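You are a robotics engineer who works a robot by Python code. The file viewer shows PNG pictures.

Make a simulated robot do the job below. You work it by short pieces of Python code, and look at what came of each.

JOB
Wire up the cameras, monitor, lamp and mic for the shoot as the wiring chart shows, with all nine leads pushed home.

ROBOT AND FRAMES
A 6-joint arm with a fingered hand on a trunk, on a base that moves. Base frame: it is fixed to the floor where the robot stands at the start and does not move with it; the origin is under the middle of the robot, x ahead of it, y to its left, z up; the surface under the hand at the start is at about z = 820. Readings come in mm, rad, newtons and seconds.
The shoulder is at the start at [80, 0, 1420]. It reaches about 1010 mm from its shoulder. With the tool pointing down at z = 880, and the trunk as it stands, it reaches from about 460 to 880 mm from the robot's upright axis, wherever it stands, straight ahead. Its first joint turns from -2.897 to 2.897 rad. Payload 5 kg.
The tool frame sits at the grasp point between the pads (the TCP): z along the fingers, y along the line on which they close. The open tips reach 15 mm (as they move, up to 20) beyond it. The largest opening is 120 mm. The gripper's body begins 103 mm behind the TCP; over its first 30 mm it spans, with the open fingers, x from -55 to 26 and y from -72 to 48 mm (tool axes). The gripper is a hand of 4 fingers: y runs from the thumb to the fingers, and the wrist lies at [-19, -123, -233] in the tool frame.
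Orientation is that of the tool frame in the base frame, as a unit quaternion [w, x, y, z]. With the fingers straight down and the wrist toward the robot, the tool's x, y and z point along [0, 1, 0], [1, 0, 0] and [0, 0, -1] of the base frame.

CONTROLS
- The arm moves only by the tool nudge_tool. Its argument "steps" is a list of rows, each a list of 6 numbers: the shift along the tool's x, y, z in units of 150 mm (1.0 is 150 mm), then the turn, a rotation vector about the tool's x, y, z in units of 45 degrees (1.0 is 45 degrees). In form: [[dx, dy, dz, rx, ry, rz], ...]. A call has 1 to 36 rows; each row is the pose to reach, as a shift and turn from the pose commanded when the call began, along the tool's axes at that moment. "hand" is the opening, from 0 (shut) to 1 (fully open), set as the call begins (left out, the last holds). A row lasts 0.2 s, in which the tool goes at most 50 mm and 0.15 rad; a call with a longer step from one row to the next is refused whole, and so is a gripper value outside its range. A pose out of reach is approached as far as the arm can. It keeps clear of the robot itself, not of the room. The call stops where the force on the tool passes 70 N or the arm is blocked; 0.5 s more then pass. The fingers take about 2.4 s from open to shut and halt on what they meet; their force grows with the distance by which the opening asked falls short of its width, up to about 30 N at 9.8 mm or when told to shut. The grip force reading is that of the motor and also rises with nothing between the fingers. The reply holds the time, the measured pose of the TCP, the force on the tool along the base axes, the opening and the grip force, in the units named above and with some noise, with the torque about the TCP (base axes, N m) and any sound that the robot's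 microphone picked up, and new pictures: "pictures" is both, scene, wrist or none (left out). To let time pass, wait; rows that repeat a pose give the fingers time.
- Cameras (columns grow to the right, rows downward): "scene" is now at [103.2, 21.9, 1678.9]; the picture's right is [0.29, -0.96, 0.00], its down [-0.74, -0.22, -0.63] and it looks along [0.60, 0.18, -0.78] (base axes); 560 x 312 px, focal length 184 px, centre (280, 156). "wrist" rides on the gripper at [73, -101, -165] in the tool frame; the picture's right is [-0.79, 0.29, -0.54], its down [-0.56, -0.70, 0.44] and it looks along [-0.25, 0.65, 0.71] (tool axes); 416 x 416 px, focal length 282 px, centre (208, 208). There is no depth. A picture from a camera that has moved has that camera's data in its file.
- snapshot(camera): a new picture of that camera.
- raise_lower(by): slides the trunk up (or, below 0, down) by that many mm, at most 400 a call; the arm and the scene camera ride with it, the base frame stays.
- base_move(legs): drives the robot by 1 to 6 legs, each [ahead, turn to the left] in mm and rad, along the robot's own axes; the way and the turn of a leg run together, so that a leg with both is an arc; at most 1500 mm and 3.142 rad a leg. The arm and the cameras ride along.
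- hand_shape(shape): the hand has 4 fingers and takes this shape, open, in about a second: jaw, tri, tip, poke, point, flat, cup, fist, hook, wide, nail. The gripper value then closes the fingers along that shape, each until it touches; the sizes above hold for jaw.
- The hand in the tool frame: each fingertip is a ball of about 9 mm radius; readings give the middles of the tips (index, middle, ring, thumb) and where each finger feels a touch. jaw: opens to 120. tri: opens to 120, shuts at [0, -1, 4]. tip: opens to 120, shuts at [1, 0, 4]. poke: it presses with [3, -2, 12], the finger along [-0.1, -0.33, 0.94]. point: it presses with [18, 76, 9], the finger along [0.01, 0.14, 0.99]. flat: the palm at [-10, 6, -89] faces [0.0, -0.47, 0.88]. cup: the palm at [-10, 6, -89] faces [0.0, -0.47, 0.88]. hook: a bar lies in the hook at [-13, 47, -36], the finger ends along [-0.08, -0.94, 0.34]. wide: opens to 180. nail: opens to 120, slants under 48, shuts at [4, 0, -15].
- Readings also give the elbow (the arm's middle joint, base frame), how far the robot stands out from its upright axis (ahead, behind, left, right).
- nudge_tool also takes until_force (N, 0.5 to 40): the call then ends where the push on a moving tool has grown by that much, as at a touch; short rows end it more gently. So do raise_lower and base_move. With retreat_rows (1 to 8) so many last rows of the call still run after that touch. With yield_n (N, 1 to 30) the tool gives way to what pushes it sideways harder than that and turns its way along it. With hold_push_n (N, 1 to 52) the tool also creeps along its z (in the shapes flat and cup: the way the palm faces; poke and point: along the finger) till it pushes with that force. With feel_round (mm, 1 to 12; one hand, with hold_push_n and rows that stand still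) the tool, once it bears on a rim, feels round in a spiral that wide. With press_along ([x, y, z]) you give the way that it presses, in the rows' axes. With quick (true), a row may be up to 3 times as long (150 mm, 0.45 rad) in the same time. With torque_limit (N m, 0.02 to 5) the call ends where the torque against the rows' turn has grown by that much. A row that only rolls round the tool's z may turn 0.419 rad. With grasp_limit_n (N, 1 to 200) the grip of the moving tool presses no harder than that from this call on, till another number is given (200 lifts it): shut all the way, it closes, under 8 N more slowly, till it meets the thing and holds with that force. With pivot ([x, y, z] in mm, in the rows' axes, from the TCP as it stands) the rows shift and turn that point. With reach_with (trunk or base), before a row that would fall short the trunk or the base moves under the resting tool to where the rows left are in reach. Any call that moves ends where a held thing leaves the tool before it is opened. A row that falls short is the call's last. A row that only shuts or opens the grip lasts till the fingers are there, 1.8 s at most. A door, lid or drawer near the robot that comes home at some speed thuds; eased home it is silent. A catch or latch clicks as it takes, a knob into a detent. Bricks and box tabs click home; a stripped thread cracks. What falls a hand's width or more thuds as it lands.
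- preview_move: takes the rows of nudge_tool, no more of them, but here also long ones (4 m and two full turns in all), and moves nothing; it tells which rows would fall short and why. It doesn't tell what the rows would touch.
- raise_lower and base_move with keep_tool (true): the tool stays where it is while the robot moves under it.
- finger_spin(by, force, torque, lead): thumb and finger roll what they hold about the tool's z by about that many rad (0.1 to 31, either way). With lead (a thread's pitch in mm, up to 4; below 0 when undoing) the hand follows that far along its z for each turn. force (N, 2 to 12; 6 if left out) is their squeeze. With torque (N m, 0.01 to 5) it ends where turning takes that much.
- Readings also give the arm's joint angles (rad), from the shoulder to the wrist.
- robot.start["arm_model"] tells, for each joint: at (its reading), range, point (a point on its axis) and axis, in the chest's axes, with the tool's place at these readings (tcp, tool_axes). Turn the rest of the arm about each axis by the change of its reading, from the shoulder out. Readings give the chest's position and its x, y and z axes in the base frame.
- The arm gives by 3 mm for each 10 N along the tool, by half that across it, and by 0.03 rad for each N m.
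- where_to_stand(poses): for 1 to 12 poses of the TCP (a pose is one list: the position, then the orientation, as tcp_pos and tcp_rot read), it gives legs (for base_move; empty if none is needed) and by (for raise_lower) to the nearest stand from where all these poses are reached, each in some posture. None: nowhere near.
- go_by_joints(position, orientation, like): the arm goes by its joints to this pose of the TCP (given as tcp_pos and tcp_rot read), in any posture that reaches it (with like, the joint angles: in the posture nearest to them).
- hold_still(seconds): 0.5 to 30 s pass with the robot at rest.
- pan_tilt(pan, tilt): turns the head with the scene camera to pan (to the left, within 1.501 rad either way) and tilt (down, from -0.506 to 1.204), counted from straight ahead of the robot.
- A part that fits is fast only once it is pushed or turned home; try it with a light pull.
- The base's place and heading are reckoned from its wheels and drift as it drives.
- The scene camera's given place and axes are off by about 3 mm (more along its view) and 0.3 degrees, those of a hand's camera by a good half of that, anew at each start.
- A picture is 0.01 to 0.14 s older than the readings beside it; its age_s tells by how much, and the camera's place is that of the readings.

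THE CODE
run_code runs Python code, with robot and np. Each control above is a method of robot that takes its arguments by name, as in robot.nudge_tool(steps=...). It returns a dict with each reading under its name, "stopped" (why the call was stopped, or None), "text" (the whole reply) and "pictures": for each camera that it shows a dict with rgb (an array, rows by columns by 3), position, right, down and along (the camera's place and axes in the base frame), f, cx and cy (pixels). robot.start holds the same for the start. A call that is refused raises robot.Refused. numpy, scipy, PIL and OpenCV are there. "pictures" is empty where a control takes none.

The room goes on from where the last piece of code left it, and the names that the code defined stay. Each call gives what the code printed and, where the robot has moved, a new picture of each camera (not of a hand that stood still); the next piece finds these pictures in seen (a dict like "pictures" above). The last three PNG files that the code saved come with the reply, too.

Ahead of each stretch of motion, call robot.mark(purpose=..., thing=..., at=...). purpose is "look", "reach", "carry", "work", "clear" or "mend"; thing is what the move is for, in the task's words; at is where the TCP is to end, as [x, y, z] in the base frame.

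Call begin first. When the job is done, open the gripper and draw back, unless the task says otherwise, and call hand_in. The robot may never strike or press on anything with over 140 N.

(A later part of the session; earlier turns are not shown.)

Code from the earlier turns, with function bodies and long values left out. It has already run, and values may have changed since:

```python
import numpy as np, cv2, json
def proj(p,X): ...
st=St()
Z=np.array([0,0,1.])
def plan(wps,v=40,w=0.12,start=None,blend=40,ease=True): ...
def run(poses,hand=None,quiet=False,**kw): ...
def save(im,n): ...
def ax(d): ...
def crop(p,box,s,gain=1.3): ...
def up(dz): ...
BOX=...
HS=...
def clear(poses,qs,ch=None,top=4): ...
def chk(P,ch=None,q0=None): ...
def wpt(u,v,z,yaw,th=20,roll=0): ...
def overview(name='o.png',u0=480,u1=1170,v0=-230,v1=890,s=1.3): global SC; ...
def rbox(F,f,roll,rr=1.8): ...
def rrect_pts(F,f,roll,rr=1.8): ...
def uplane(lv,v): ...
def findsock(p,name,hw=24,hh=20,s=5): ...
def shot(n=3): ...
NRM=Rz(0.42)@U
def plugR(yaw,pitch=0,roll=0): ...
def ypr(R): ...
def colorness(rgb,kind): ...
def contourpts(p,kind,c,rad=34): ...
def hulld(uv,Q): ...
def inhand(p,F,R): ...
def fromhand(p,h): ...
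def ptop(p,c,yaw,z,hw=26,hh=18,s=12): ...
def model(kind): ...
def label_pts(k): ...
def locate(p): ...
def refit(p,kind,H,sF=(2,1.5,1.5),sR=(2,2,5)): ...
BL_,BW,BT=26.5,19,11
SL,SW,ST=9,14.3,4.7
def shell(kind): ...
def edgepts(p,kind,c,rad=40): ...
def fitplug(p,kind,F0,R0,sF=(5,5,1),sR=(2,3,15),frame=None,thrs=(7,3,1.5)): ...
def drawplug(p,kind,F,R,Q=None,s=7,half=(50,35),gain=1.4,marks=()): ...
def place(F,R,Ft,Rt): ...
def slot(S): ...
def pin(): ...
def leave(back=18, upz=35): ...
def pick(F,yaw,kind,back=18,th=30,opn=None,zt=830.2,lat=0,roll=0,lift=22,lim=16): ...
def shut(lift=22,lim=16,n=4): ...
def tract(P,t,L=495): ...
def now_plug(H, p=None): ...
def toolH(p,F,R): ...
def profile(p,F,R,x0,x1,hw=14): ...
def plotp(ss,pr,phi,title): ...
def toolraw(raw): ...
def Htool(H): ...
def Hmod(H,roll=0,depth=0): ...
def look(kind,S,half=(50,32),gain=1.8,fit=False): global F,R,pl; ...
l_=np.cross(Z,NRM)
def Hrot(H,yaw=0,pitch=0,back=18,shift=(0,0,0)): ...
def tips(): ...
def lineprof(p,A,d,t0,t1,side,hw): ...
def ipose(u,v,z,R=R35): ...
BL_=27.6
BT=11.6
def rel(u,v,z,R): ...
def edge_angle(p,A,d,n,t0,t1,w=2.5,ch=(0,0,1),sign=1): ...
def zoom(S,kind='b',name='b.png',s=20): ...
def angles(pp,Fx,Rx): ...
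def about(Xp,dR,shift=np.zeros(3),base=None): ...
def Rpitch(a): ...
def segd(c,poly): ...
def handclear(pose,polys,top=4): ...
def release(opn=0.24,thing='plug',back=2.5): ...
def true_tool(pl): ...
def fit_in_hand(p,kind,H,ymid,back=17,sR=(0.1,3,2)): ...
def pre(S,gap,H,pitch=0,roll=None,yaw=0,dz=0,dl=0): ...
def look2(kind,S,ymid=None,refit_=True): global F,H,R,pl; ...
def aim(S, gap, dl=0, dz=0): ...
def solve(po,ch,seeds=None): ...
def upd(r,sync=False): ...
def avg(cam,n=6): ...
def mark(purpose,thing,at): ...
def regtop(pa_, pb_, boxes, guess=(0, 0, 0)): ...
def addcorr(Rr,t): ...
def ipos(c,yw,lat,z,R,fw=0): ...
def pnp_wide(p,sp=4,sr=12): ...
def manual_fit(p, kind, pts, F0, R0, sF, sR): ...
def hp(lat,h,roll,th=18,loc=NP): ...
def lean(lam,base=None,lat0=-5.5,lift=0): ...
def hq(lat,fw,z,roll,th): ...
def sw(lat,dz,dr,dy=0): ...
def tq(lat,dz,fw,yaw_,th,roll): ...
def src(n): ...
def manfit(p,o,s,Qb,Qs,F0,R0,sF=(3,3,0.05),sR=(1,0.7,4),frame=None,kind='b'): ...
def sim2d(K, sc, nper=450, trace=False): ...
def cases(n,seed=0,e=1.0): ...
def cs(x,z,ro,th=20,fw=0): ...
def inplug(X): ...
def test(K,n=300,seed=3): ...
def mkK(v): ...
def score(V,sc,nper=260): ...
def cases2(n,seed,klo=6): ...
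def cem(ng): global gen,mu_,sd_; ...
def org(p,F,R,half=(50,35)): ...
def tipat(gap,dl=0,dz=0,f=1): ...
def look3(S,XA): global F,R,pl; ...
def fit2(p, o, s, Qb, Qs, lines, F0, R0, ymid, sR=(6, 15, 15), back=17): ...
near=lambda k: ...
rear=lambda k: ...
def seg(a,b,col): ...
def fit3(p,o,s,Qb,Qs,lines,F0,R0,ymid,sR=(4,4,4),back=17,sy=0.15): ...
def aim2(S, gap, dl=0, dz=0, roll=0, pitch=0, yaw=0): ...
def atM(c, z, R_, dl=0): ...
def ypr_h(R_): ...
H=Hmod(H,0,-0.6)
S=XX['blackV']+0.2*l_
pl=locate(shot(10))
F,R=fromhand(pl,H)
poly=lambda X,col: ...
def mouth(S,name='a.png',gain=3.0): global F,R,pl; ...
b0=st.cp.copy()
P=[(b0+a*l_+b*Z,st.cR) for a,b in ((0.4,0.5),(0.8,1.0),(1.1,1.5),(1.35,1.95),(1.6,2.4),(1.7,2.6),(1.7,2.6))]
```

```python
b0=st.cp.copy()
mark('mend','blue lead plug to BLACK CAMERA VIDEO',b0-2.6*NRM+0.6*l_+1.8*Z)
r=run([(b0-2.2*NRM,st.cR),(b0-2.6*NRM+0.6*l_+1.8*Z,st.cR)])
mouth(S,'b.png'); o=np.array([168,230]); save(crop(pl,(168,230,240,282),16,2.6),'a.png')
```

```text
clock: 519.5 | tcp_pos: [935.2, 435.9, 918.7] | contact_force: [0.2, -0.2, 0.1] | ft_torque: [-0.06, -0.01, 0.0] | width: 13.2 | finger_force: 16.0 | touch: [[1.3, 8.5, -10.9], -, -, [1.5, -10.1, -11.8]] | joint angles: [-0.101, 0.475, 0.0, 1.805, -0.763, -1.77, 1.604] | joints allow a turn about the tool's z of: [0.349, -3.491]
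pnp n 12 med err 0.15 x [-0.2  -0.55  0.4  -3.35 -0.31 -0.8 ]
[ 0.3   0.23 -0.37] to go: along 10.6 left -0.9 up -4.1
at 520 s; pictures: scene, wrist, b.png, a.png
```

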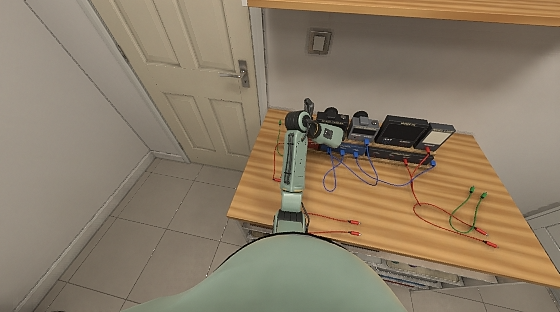

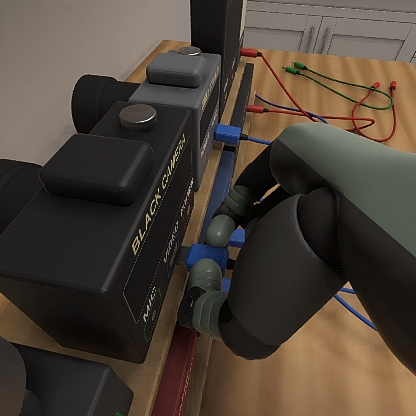

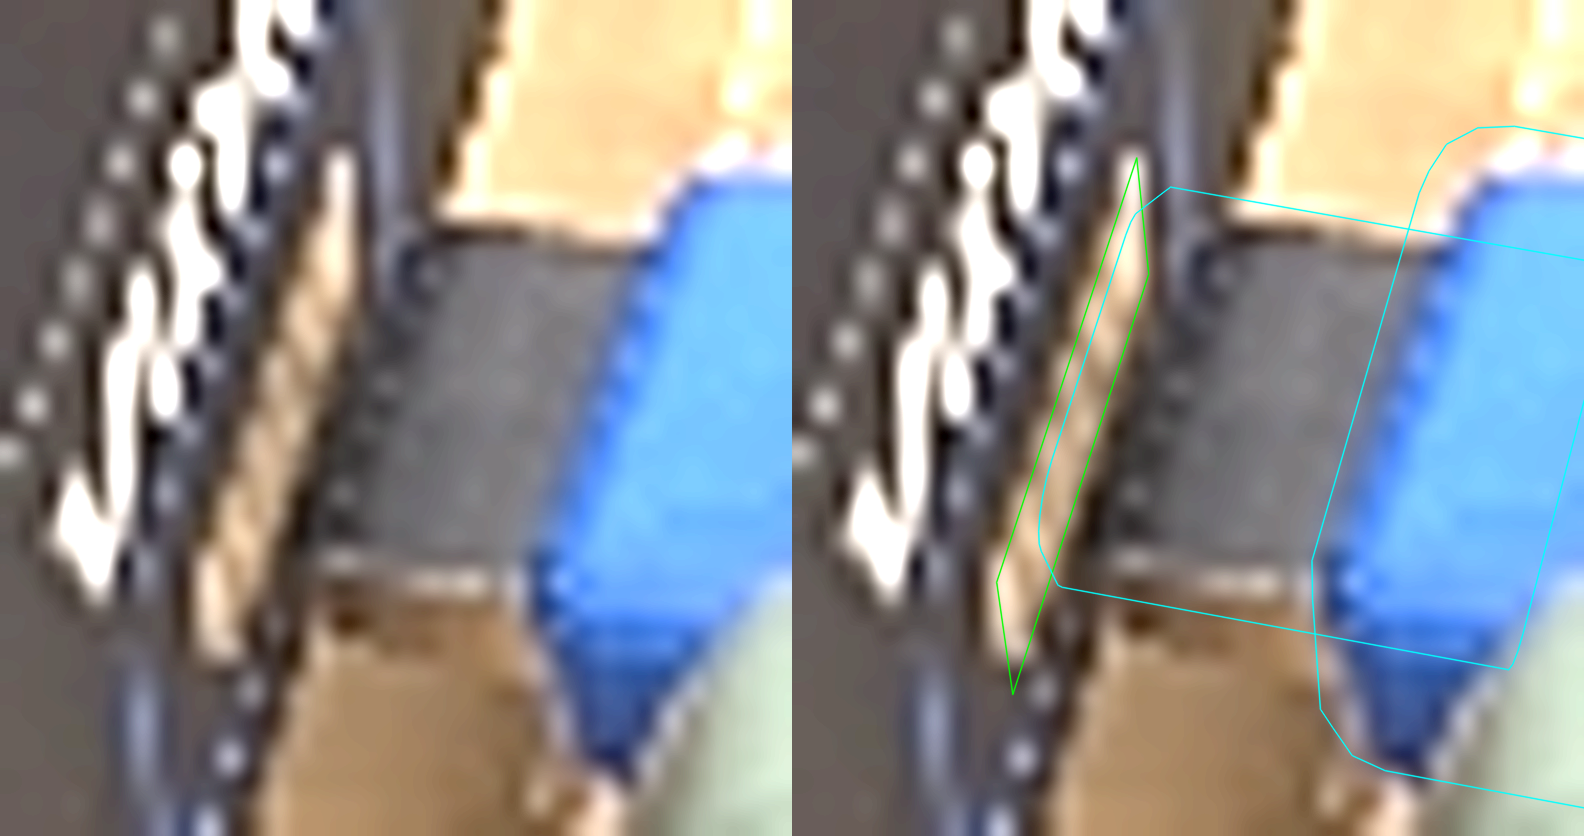

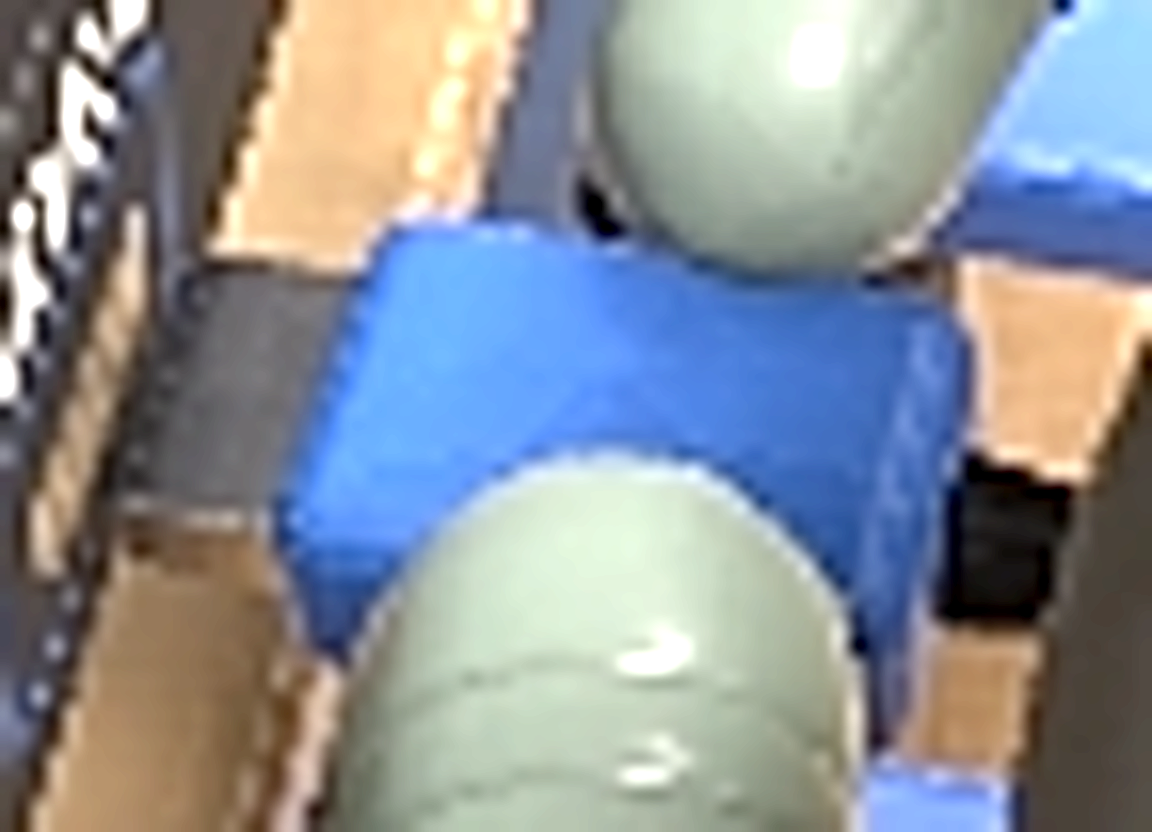

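```python
Qb=[(280,510),(305,430),(338,335),(372,250),(420,226),(520,230),(600,246),(880,288),(935,303),(968,350),(960,440),(935,620),(905,740),(285,570),(310,650)]
Qs=[(210,256),(270,264),(340,272),(150,545),(220,560)]
lines=[([[-BL_+1.5,BW/2-2,BT/2],[-BL_+1.5,-BW/2+2,BT/2]],[(925,330),(905,420),(888,500),(872,580)]),([[7.3,5,ST/2],[7.3,-5,ST/2]],[(197,300),(182,345),(168,392),(152,440),(135,487)]),([[1,6.5,1.6],[7,6.5,1.6]],[(140,507),(200,517),(235,520)])]
F0,R0=fromhand(pl,H); Hprev=H
for ym in (-1.0,-0.3,0.4):
    F2,R2=fit3(pl,o,16,Qb,Qs,lines,F0-1.3*NRM-2*Z,R0,ym,sR=(2,8,2)); d=S-F2-9*R2[:,0]; print(ym,ypr(R2),'tip to go',(d@np.array([NRM,l_,Z]).T))
F2,R2=fit3(pl,o,16,Qb,Qs,lines,F0-1.3*NRM-2*Z,R0,-0.3,sR=(2,8,2))
save(drawplug(pl,'b',F2,R2,marks=slot(S),half=(40,27),gain=2.6,s=14),'a.png'); print(st.r['fingertips'])
```

```text
res [ 0.2  0.2 -0.  -0.4 -1.  -0.2 -0.3  0.3  0.  -0.3 -0.4  0.1  0.1 -0.2
 -0.3  0.2  0.3  0.6  0.1  0.2  0.2  0.  -0.1 -0.1 -0.1 -0.1  0.1  0.1
 -0.  -0.2 -0.1  0.2] x [ 0.74  0.2   1.26 -0.57  0.85 -0.99 -0.33]
sd [0.12 0.3  0.53 1.91 1.61 0.82 0.14]
-1.0 [-0.7  -0.61 -0.94] tip to go [ 2.19 -1.02 -3.25]
res [ 0.2  0.2 -0.  -0.4 -1.  -0.2 -0.3  0.2  0.  -0.3 -0.4  0.2  0.1 -0.2
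 -0.3  0.1  0.3  0.6  0.   0.1  0.2  0.  -0.1 -0.1 -0.1 -0.1  0.1  0.1
  0.  -0.2 -0.1  0.2] x [ 0.79 -0.54  0.1  -0.4   0.91 -1.01 -0.22]
sd [0.12 0.29 0.52 1.86 1.58 0.81 0.14]
-0.3 [-0.72 -0.67 -0.77] tip to go [ 2.08 -0.29 -2.08]
res [ 0.3  0.2  0.  -0.4 -0.9 -0.2 -0.3  0.2  0.  -0.2 -0.4  0.2  0.2 -0.1
 -0.2  0.1  0.3  0.6  0.   0.1  0.2 -0.  -0.1 -0.1 -0.1 -0.1  0.1  0.1
  0.  -0.2 -0.1  0.2] x [ 0.85 -1.27 -1.06 -0.24  0.97 -1.02 -0.11]
sd [0.12 0.29 0.51 1.82 1.56 0.8  0.13]
0.4 [-0.73 -0.73 -0.62] tip to go [ 1.96  0.43 -0.92]
res [ 0.2  0.2 -0.  -0.4 -1.  -0.2 -0.3  0.2  0.  -0.3 -0.4  0.2  0.1 -0.2
 -0.3  0.1  0.3  0.6  0.   0.1  0.2  0.  -0.1 -0.1 -0.1 -0.1  0.1  0.1
  0.  -0.2 -0.1  0.2] x [ 0.79 -0.54  0.1  -0.4   0.91 -1.01 -0.22]
sd [0.12 0.29 0.52 1.86 1.58 0.81 0.14]
[[5.2, 14.5, -14.5], [-11.2, -2.1, -69.5], [-34.0, -5.8, -77.8], [3.2, -17.3, -17.5]]
at 520 s; pictures: a.png
```

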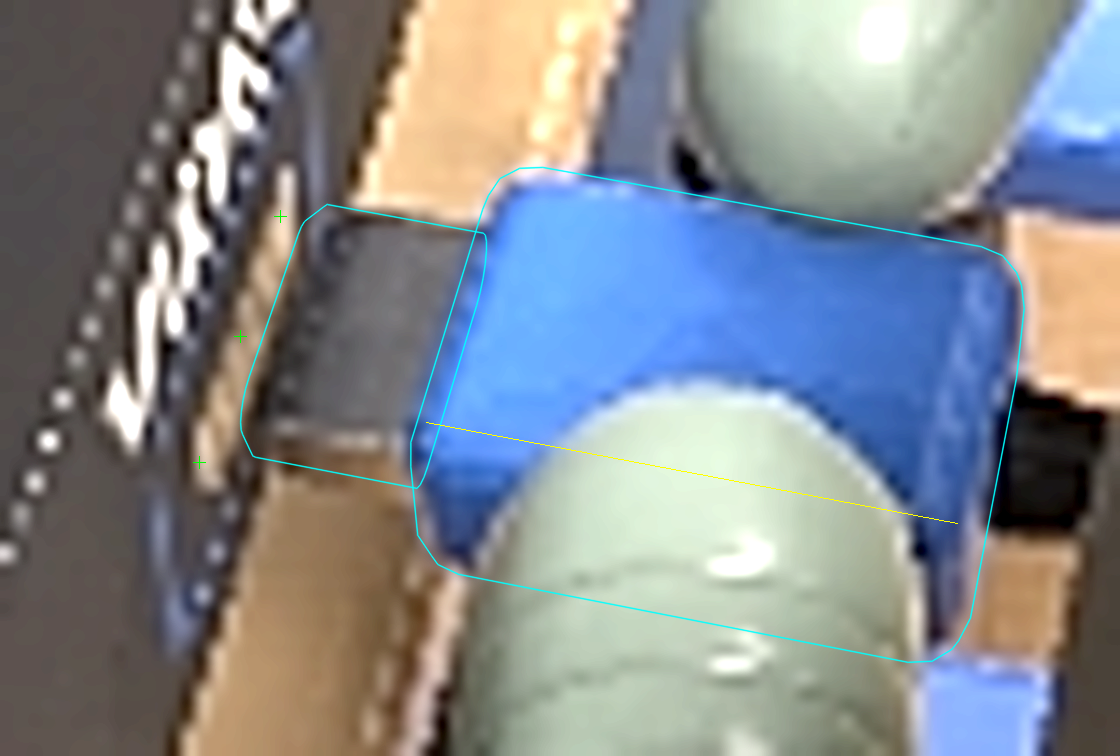

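```python
F2,R2=fit3(pl,o,16,Qb,Qs,lines,F0-1.3*NRM-2*Z,R0,0.1,sR=(2,8,2)); H=inhand(pl,F2,R2); d=S-F2-9*R2[:,0]; print(d@np.array([NRM,l_,Z]).T)
b0=st.cp+0.15*l_+(d[2]+0.2)*Z+0.6*NRM
mark('work','push the blue plug into BLACK CAMERA VIDEO',b0+10*NRM)
r=run([(b0,st.cR)]*2)
mouth(S,'b.png'); d=S-F-9*R[:,0]; print('tip',d@np.array([NRM,l_,Z]).T)
```

```text
res [ 0.2  0.2  0.  -0.4 -1.  -0.2 -0.3  0.2  0.  -0.2 -0.4  0.2  0.1 -0.1
 -0.3  0.1  0.3  0.6  0.   0.1  0.2 -0.  -0.1 -0.1 -0.1 -0.1  0.1  0.1
  0.  -0.2 -0.1  0.2] x [ 0.83 -0.95 -0.56 -0.31  0.95 -1.02 -0.15]
sd [0.12 0.29 0.52 1.83 1.56 0.81 0.13]
[ 2.01  0.12 -1.42]
clock: 520.3 | tcp_pos: [934.2, 436.0, 917.3] | contact_force: [-0.8, 0.0, 1.3] | ft_torque: [0.01, 0.04, -0.03] | width: 13.2 | finger_force: 16.1 | touch: [[1.2, 8.6, -11.3], -, -, [1.0, -10.6, -11.8]] | joint angles: [-0.101, 0.475, 0.0, 1.803, -0.763, -1.768, 1.607] | joints allow a turn about the tool's z of: [0.349, -3.491]
pnp n 10 med err 0.22 x [-1.44 -0.17  0.02 -0.6   2.74 -0.84]
[-0.72 -0.91 -0.48] to go: along 10.7 left -0.1 up 0.3
tip [1.69 0.09 0.43]
at 520 s; pictures: scene, wrist, b.png
```

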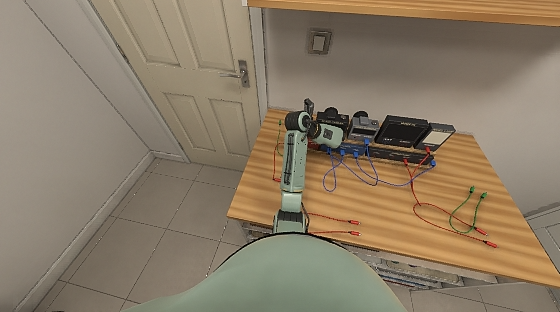

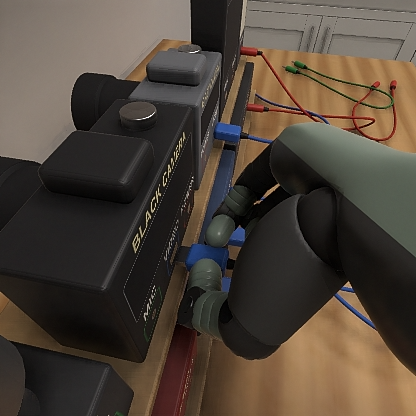

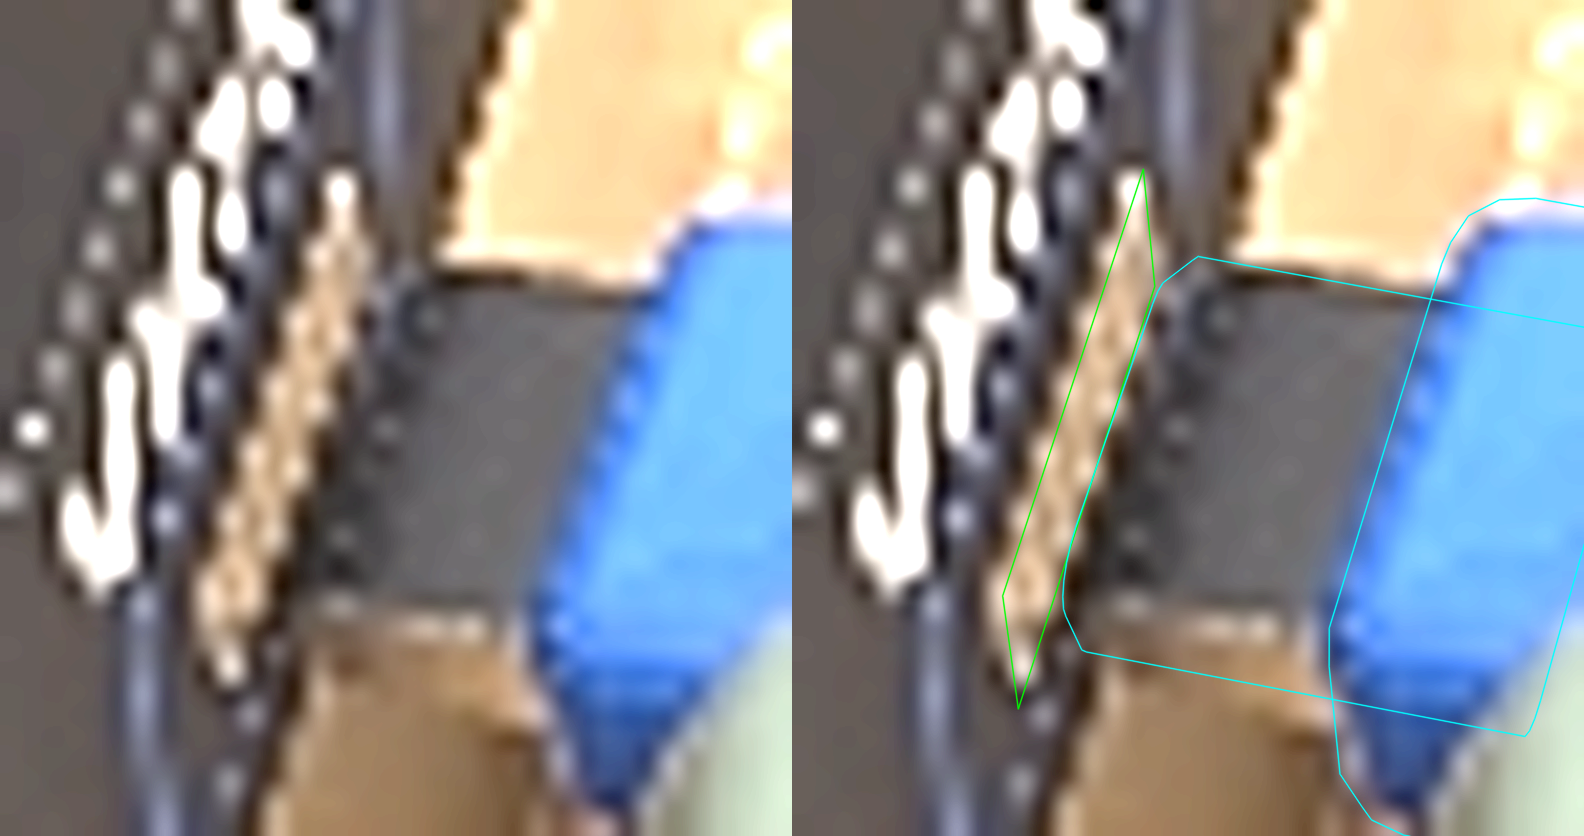

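```python
b0=st.cp+0.45*Z
r=run([(b0+d*NRM,st.cR) for d in (0.3,1.3,2.5,3.7,5)],until_force=3)
mouth(S,'b.png'); d=S-F-9*R[:,0]; print('tip',d@np.array([NRM,l_,Z]).T); save(drawplug(pl,'b',F,R,marks=slot(S),half=(50,32),gain=2.2,s=9),'a.png')
```

```text
STOPPED stopped in row 5: the force on the tool changed by as much as was asked; the commanded pose now lies on the row's line, as far along as the tool got
clock: 522.0 | tcp_pos: [937.6, 435.8, 917.3] | contact_force: [-0.6, 0.5, -0.2] | ft_torque: [-0.02, -0.01, 0.02] | width: 12.8 | finger_force: 15.9 | touch: [[1.4, 7.6, -10.3], -, -, [1.5, -10.9, -10.8]] | joint angles: [-0.101, 0.482, 0.0, 1.792, -0.763, -1.765, 1.609] | joints allow a turn about the tool's z of: [0.349, -3.491] | stopped in row 5: the force on the tool changed by as much as was asked; the commanded pose now lies on the row's line, as far along as the tool got
pnp n 11 med err 0.31 x [-0.24 -1.42 -0.16 -1.41  1.27  0.5 ]
[-0.72 -0.84 -0.43] to go: along 7.6 left -0.6 up -1.0
tip [-1.36 -0.39 -0.86]
at 522 s; pictures: scene, wrist, b.png, a.png
```

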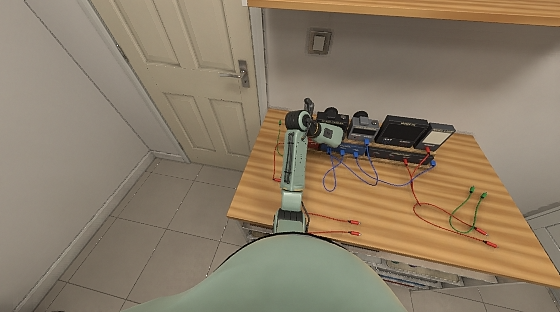

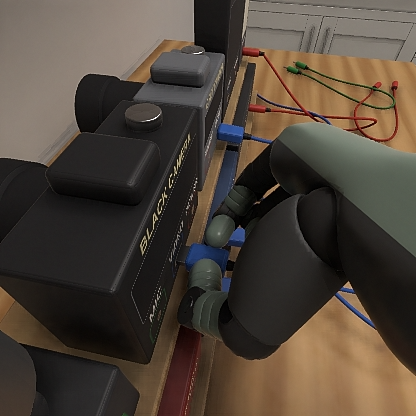

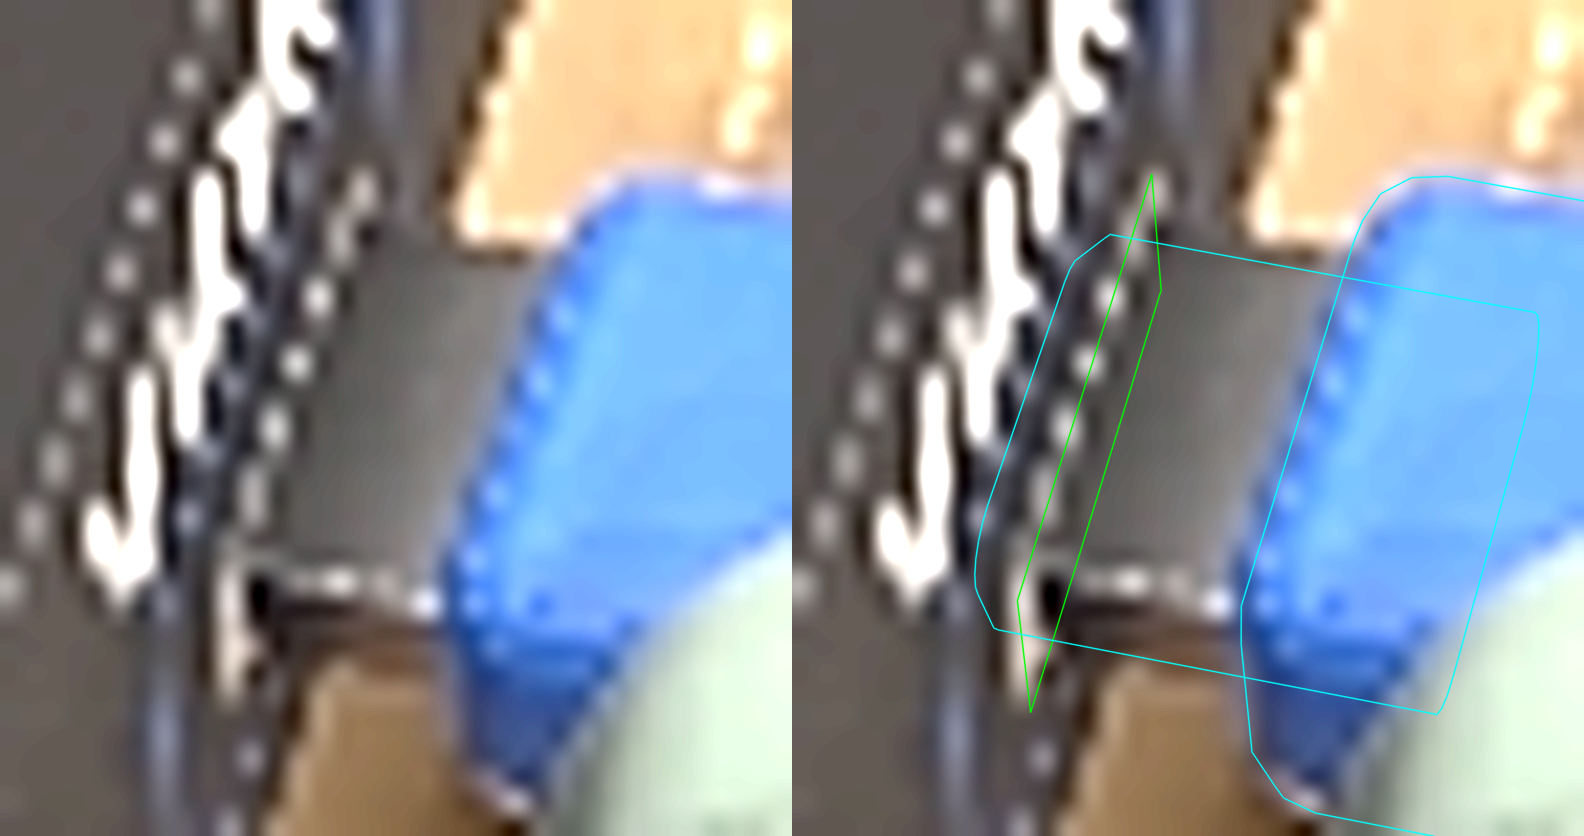

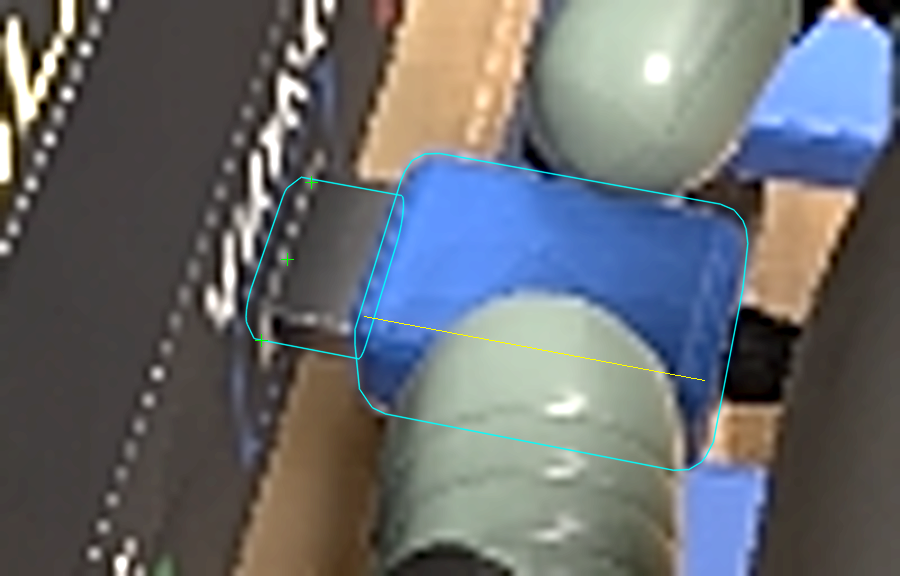

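```python
b0=st.cp-0.6*Z-0.4*l_
r=run([(b0+d*NRM,st.cR) for d in (0.2,1.3,2.5,3.7,5)],until_force=7)
mouth(S,'b.png'); d=S-F-9*R[:,0]; print('tip',d@np.array([NRM,l_,Z]).T); save(drawplug(pl,'b',F,R,marks=slot(S),half=(50,32),gain=2.2,s=9),'a.png')
```

```text
STOPPED stopped in row 5: the force on the tool changed by as much as was asked; the commanded pose now lies on the row's line, as far along as the tool got
clock: 523.8 | tcp_pos: [940.6, 435.6, 919.2] | contact_force: [-3.0, 1.4, 1.0] | ft_torque: [-0.03, -0.04, 0.01] | width: 12.8 | finger_force: 16.0 | touch: [[0.3, 8.0, -8.9], -, -, [0.6, -10.9, -10.1]] | joint angles: [-0.099, 0.485, 0.0, 1.782, -0.761, -1.761, 1.613] | joints allow a turn about the tool's z of: [0.349, -3.491] | stopped in row 5: the force on the tool changed by as much as was asked; the commanded pose now lies on the row's line, as far along as the tool got
pnp n 9 med err 0.11 x [-0.58 -0.18  0.07 -2.06  1.84 -1.51]
[-0.72 -0.77 -0.6 ] to go: along 5.4 left -0.2 up -1.4
tip [-3.64 -0.04 -1.3 ]
at 524 s; pictures: scene, wrist, b.png, a.png
```

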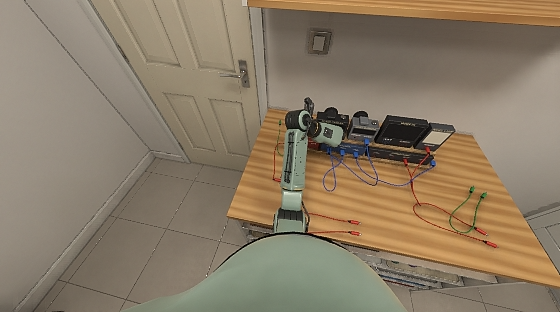

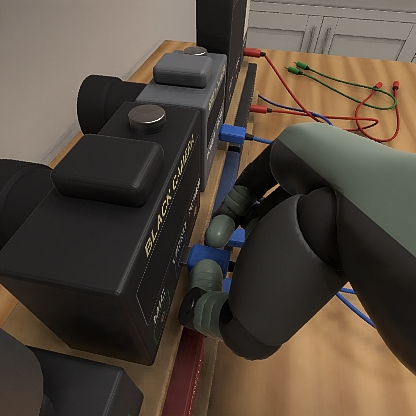

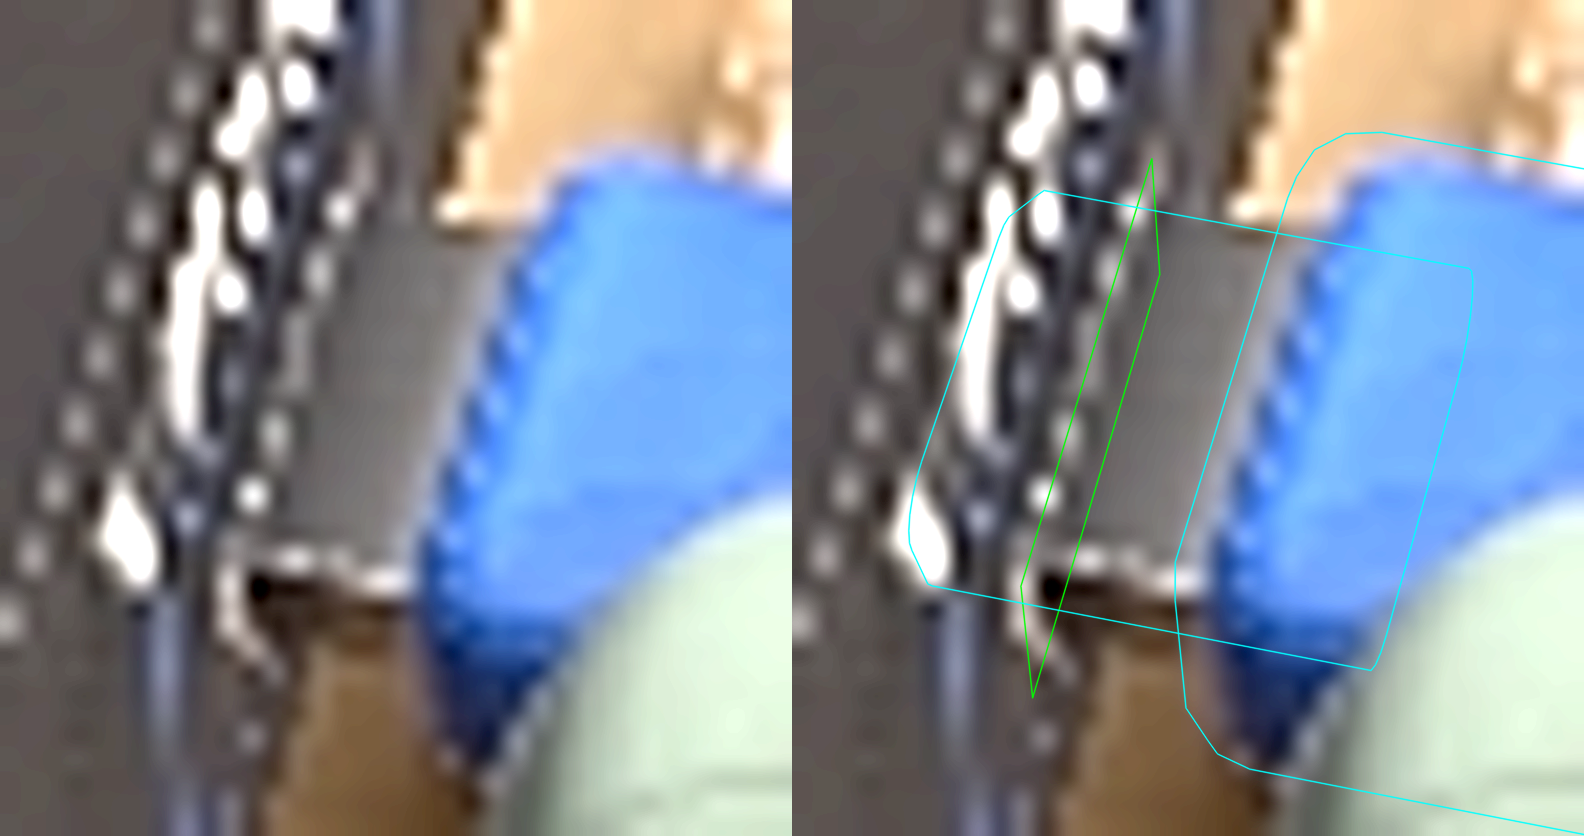

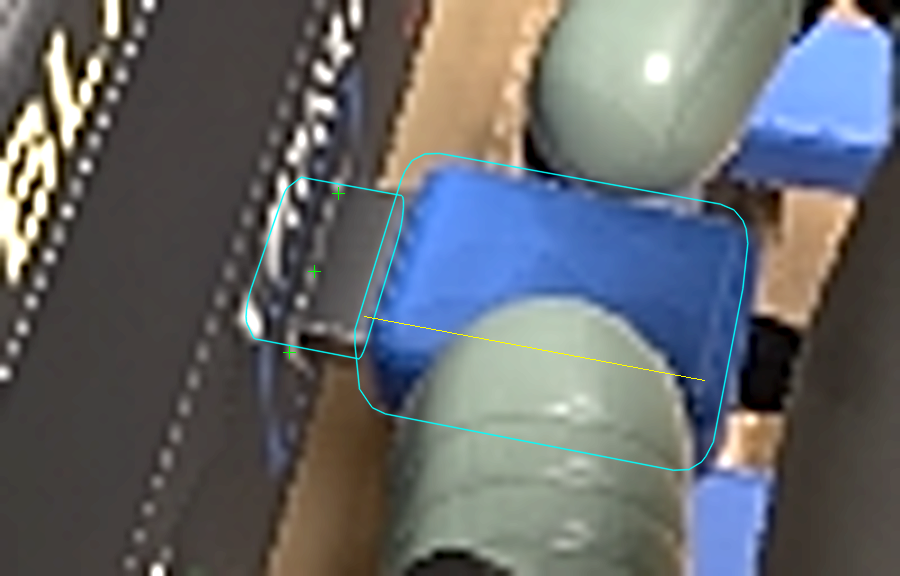

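```python
b0=st.cp-1.2*Z
r=run([(b0,st.cR)]*8,hand=0,hold_push_n=19,grasp_limit_n=200,press_along=ax(NRM))
mouth(S,'b.png'); save(drawplug(pl,'b',F,R,marks=slot(S),half=(50,32),gain=2.2,s=9),'a.png')
```

```text
clock: 525.7 | tcp_pos: [948.4, 435.3, 918.3] | contact_force: [-14.0, 3.0, 2.7] | mean force: [-11.04, 1.91, 1.58] | ft_torque: [0.01, -0.1, 0.06] | width: 12.6 | finger_force: 30.0 | touch: [[1.8, 9.9, -8.3], -, -, [1.5, -10.0, -9.2]] | joint angles: [-0.098, 0.503, 0.0, 1.749, -0.759, -1.747, 1.621] | joints allow a turn about the tool's z of: [0.349, -3.665] | heard: snap
pnp n 6 med err 0.46 x [-0.23 -0.65  0.04 -3.52  0.67 -4.01]
[-0.86 -0.75 -0.67] to go: along -1.7 left 0.6 up -0.3
at 526 s; pictures: scene, wrist, b.png, a.png
```

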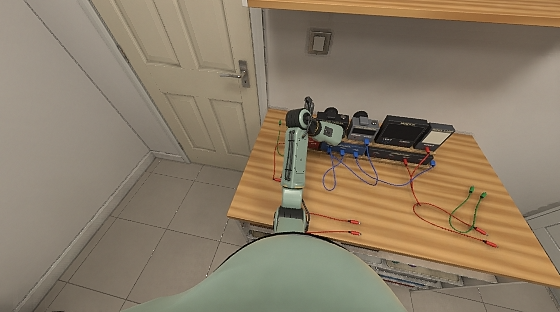

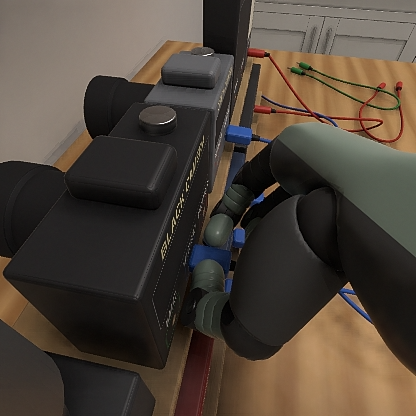

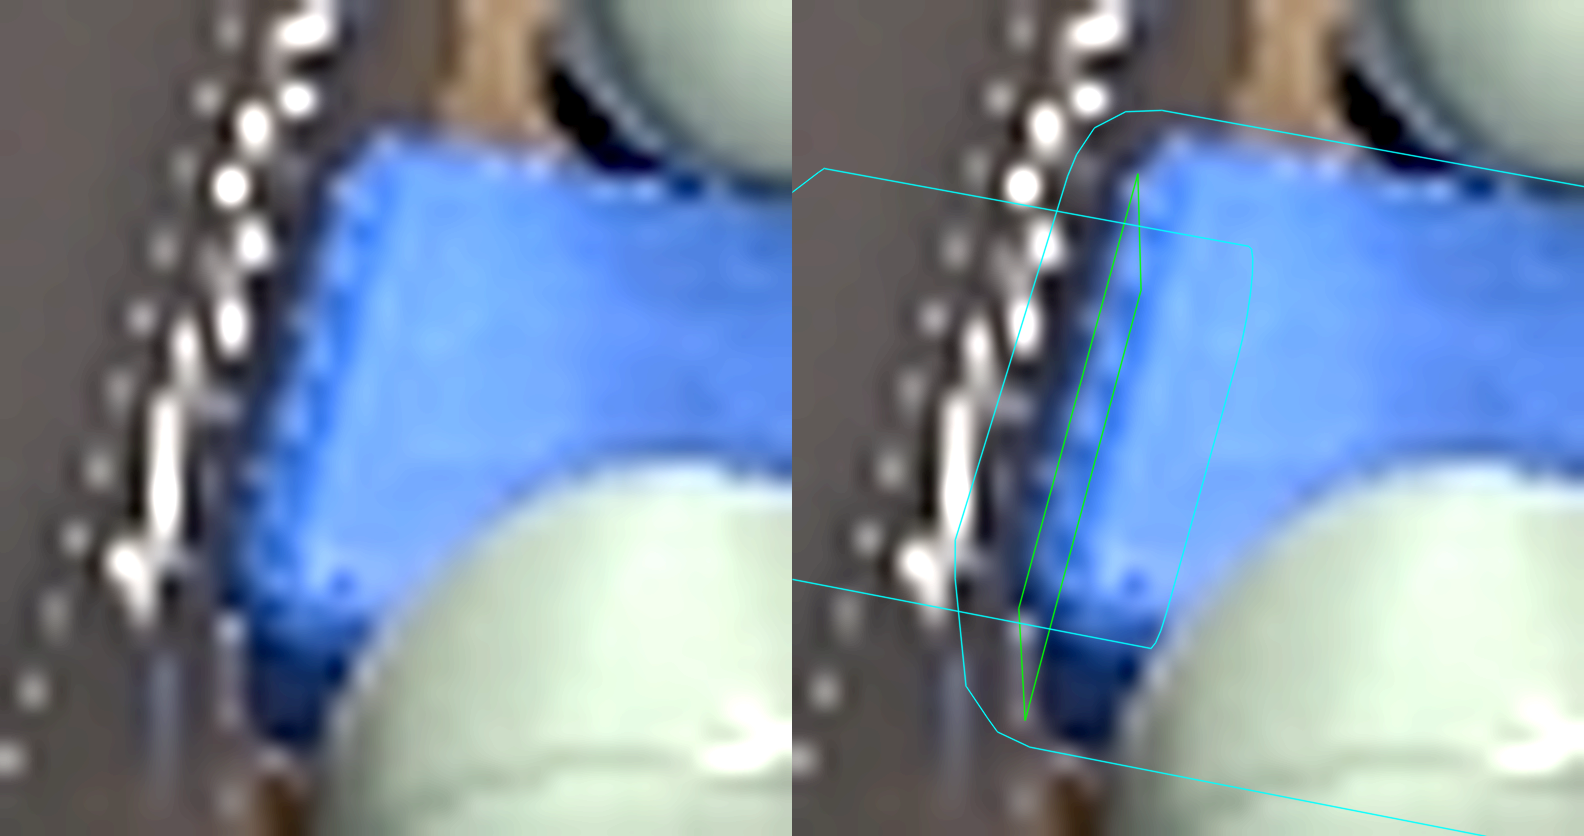

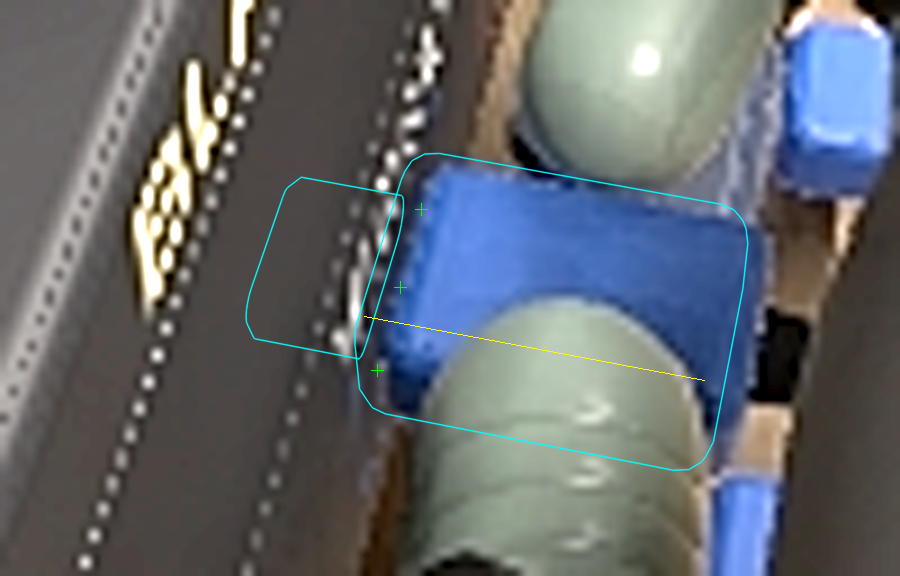

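```python
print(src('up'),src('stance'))
print({k:(np.round(b,0).tolist() if not isinstance(b,tuple) else b) for k,b in BOX.items()})
print(st.chest[0])
for dz in (0,-30,-55,-80):
    for th in (22,28,33):
        po=wpt(1052,757,831,0,th); q=solve(po,up(dz)); print(dz,th,None if q is None else q.round(2))
overview('o.png',600,1170,560,890,1.8)
```

```text
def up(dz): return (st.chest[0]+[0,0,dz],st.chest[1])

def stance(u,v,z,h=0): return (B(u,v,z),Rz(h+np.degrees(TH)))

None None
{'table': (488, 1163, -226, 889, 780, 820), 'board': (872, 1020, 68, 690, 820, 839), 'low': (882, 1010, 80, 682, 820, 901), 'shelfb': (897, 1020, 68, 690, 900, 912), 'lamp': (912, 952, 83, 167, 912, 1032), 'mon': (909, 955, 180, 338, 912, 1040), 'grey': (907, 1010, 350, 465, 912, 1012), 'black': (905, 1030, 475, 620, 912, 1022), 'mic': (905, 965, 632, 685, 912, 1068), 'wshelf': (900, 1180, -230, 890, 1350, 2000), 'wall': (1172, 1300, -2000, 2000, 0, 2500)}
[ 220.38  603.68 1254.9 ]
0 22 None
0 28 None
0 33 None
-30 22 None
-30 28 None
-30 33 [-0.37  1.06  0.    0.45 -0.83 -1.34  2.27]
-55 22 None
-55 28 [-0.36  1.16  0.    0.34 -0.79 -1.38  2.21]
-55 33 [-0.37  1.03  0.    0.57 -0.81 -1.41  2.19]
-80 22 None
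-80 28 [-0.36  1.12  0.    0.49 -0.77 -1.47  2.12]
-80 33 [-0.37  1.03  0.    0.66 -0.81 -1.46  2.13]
at 526 s; pictures: o.png
```

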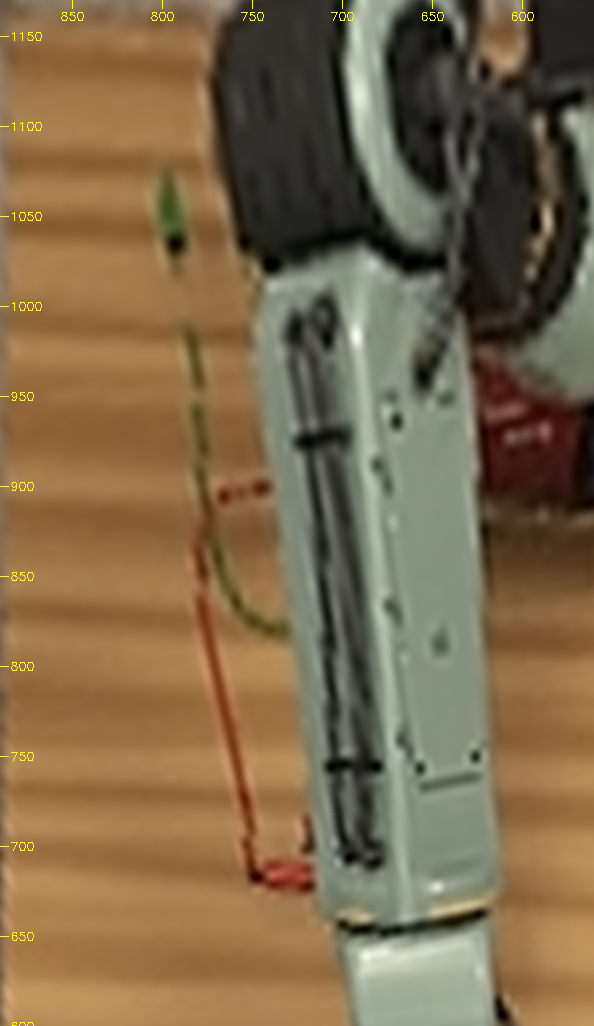

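```python
def info(po,ch,name=''):
    q=solve(po,ch)
    if q is None: print(name,'unreachable'); return None
    print(name,q.round(2),end=' '); clear([po],[q],ch,top=3); return q
for dz in (0,-25,-45):
    print('dz',dz)
    info(wpt(1050,757,831,0,34),up(dz),'g4')
    info(wpt(1050,797,831,0,34),up(dz),'g3')
    info(wpt(1040,757,868,0,34),up(dz),'g4 hover')
    info(wpt(980,757,880,0,34),up(dz),'mid')
    info(wpt(820,680,885,0,34,-8),up(dz),'way')
    info(wpt(845,596,863,-3,34,-8),up(dz),'pOUT')
    info(wpt(868,580,930,-3,34,-15),up(dz),'blackM')
```

```text
dz 0
g4 unreachable
g3 unreachable
g4 hover [-0.38  0.96  0.    0.67 -0.82 -1.42  2.19] clear [('pip', 'shelfb', 3, 0), ('mcp3', 'shelfb', 6, 0), ('mcp', 'shelfb', 8, 0)]
mid [-0.41  0.75  0.    1.12 -0.82 -1.61  2.04] clear [('pip', 'shelfb', 2, 0), ('mcp3', 'shelfb', 6, 0), ('pip', 'mic', 8, 0)]
way [-0.44  0.32  0.    1.82 -0.98 -1.79  1.76] clear [('elbow', 'table', 43, 0), ('thk', 'table', 55, 0), ('fore', 'table', 55, 0)]
pOUT [-0.27  0.31  0.    1.77 -0.92 -1.67  1.75] clear [('thk', 'board', 28, 0), ('thk', 'low', 29, 0), ('thk', 'table', 33, 0)]
blackM [-0.25  0.41  0.    1.76 -1.03 -1.68  1.6 ] clear [('thk', 'low', 19, 0), ('thk', 'shelfb', 24, 0), ('elbow', 'table', 27, 0)]
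dz -25
g4 [-0.37  1.03  0.    0.49 -0.84 -1.34  2.27] clear [('ring', 'table', -1, 0), ('ringp', 'table', 2, 0), ('thk', 'table', 7, 0)]
g3 unreachable
g4 hover [-0.38  0.96  0.    0.75 -0.81 -1.47  2.14] clear [('pip', 'shelfb', 3, 0), ('mcp3', 'shelfb', 6, 0), ('mcp', 'shelfb', 8, 0)]
mid [-0.41  0.76  0.    1.17 -0.82 -1.65  2.  ] clear [('pip', 'shelfb', 2, 0), ('mcp3', 'shelfb', 6, 0), ('pip', 'mic', 8, 0)]
way [-0.44  0.35  0.    1.86 -1.   -1.83  1.71] clear [('elbow', 'table', 24, 0), ('fore', 'table', 37, 0), ('thk', 'table', 55, 0)]
pOUT [-0.27  0.34  0.    1.81 -0.93 -1.71  1.7 ] clear [('elbow', 'table', 19, 0), ('thk', 'board', 28, 0), ('fore', 'table', 28, 0)]
blackM [-0.25  0.44  0.    1.79 -1.04 -1.72  1.55] clear [('elbow', 'table', 6, 0), ('thk', 'low', 19, 0), ('thk', 'shelfb', 24, 0)]
dz -45
g4 [-0.37  1.01  0.    0.59 -0.82 -1.39  2.21] clear [('ring', 'table', -1, 0), ('ringp', 'table', 2, 0), ('thk', 'table', 7, 0)]
g3 unreachable
g4 hover [-0.38  0.96  0.    0.8  -0.81 -1.51  2.1 ] clear [('pip', 'shelfb', 3, 0), ('mcp3', 'shelfb', 6, 0), ('mcp', 'shelfb', 8, 0)]
mid [-0.41  0.78  0.    1.2  -0.82 -1.68  1.96] clear [('pip', 'shelfb', 2, 0), ('mcp3', 'shelfb', 6, 0), ('pip', 'mic', 8, 0)]
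way [-0.44  0.38  0.    1.88 -1.01 -1.86  1.66] clear [('elbow', 'table', 10, 0), ('fore', 'table', 24, 0), ('thk', 'table', 55, 0)]
pOUT [-0.27  0.36  0.    1.84 -0.94 -1.74  1.66] clear [('elbow', 'table', 5, 0), ('fore', 'table', 15, 0), ('thk', 'board', 28, 0)]
blackM [-0.25  0.47  0.    1.82 -1.05 -1.74  1.51] clear [('elbow', 'table', -11, 0), ('thk', 'low', 19, 0), ('thk', 'shelfb', 24, 0)]
at 526 s; pictures: none, as the robot has not moved
```

```python
print(HS)
for nm,(u_,v_) in (('g4',(1052,757)),('g3',(1052,797))):
  for dz in (-30,-55,-90):
    for th in (33,36):
        out=[]
        for yw in (-6,0,6,12):
            q=solve(wpt(u_,v_,831,yw,th),up(dz)); out.append(None if q is None else round(q[3],2))
        print(nm,dz,th,out)
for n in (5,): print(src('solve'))
print(robot.start['arm_model'] if 0 else '')
```

```text
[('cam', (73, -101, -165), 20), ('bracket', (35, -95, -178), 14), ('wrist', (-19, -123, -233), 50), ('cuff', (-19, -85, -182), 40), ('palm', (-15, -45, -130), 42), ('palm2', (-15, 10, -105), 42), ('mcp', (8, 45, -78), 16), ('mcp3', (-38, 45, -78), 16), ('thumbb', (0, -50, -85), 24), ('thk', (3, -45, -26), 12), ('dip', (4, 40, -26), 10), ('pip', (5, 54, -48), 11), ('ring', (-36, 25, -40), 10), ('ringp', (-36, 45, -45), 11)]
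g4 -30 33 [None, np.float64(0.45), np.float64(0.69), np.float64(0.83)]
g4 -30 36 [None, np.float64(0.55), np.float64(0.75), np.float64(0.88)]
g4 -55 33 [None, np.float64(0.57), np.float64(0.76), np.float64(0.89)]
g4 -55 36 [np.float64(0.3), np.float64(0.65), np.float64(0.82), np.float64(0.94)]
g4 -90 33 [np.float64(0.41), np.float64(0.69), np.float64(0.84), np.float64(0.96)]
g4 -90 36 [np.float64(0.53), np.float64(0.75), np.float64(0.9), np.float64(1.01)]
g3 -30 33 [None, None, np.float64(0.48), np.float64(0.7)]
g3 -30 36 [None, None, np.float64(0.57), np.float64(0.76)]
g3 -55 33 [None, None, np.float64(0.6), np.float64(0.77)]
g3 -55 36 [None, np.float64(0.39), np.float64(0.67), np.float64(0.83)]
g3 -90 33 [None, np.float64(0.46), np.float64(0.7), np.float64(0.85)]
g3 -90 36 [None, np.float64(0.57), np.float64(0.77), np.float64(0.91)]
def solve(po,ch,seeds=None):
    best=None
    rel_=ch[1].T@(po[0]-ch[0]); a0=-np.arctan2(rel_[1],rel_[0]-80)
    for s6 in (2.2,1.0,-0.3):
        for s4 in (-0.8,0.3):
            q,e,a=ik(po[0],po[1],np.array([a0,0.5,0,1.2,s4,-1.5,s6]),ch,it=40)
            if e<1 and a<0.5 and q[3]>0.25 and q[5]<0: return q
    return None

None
at 526 s; pictures: none, as the robot has not moved
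```

```python
for nm,(u_,v_,yw) in (('g4',(1052,757,5)),('g4',(1052,757,7)),('g3',(1052,797,12)),('g3',(1052,797,14))):
    info(wpt(u_,v_,831,yw,35),up(0),nm)
release(0.19,'blue plug in BLACK CAMERA VIDEO')
tp,tR=true_tool(shot(1)); print(st.cp-tp)
e=wpt(1035,776,866,6,35)
W=[leave(20,36),wpt(835,620,968,-2,35),wpt(865,745,935,3,35),wpt(950,782,895,6,35),e]
P=plan(W,v=40,blend=35); qs=chk(P); print(qs.min(0),qs.max(0))
```

```text
g4 [-0.36  0.95  0.    0.57 -0.83 -1.26  2.21] clear [('ring', 'table', -2, 0), ('ringp', 'table', 1, 0), ('ringp', 'board', 7, 0)]
g4 [-0.36  0.92  0.    0.64 -0.82 -1.25  2.16] clear [('ring', 'table', -2, 0), ('ringp', 'table', 1, 0), ('ringp', 'board', 5, 0)]
g3 [-0.39  0.92  0.    0.62 -0.81 -1.21  2.13] clear [('ring', 'table', -2, 0), ('ringp', 'table', 1, 0), ('thk', 'table', 7, 0)]
g3 [-0.39  0.9   0.    0.68 -0.79 -1.2   2.08] clear [('ring', 'table', -2, 0), ('ringp', 'table', 1, 0), ('thk', 'table', 7, 0)]
[-4.11 -0.66  2.6 ]
n 13 worst 0.0 qend [-0.4, 0.87, 0.0, 0.84, -0.8, -1.4, 2.09] maxstep 0.22
clear [('thk', 'black', 10, 0), ('pip', 'mic', 18, 8), ('mcp3', 'shelfb', 19, 12), ('dip', 'black', 19, 0)]
[-0.47  0.44  0.    0.84 -0.87 -1.9   1.55] [-0.1   0.87  0.    1.96 -0.77 -1.4   2.09]
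at 529 s; pictures: scene, wrist
```

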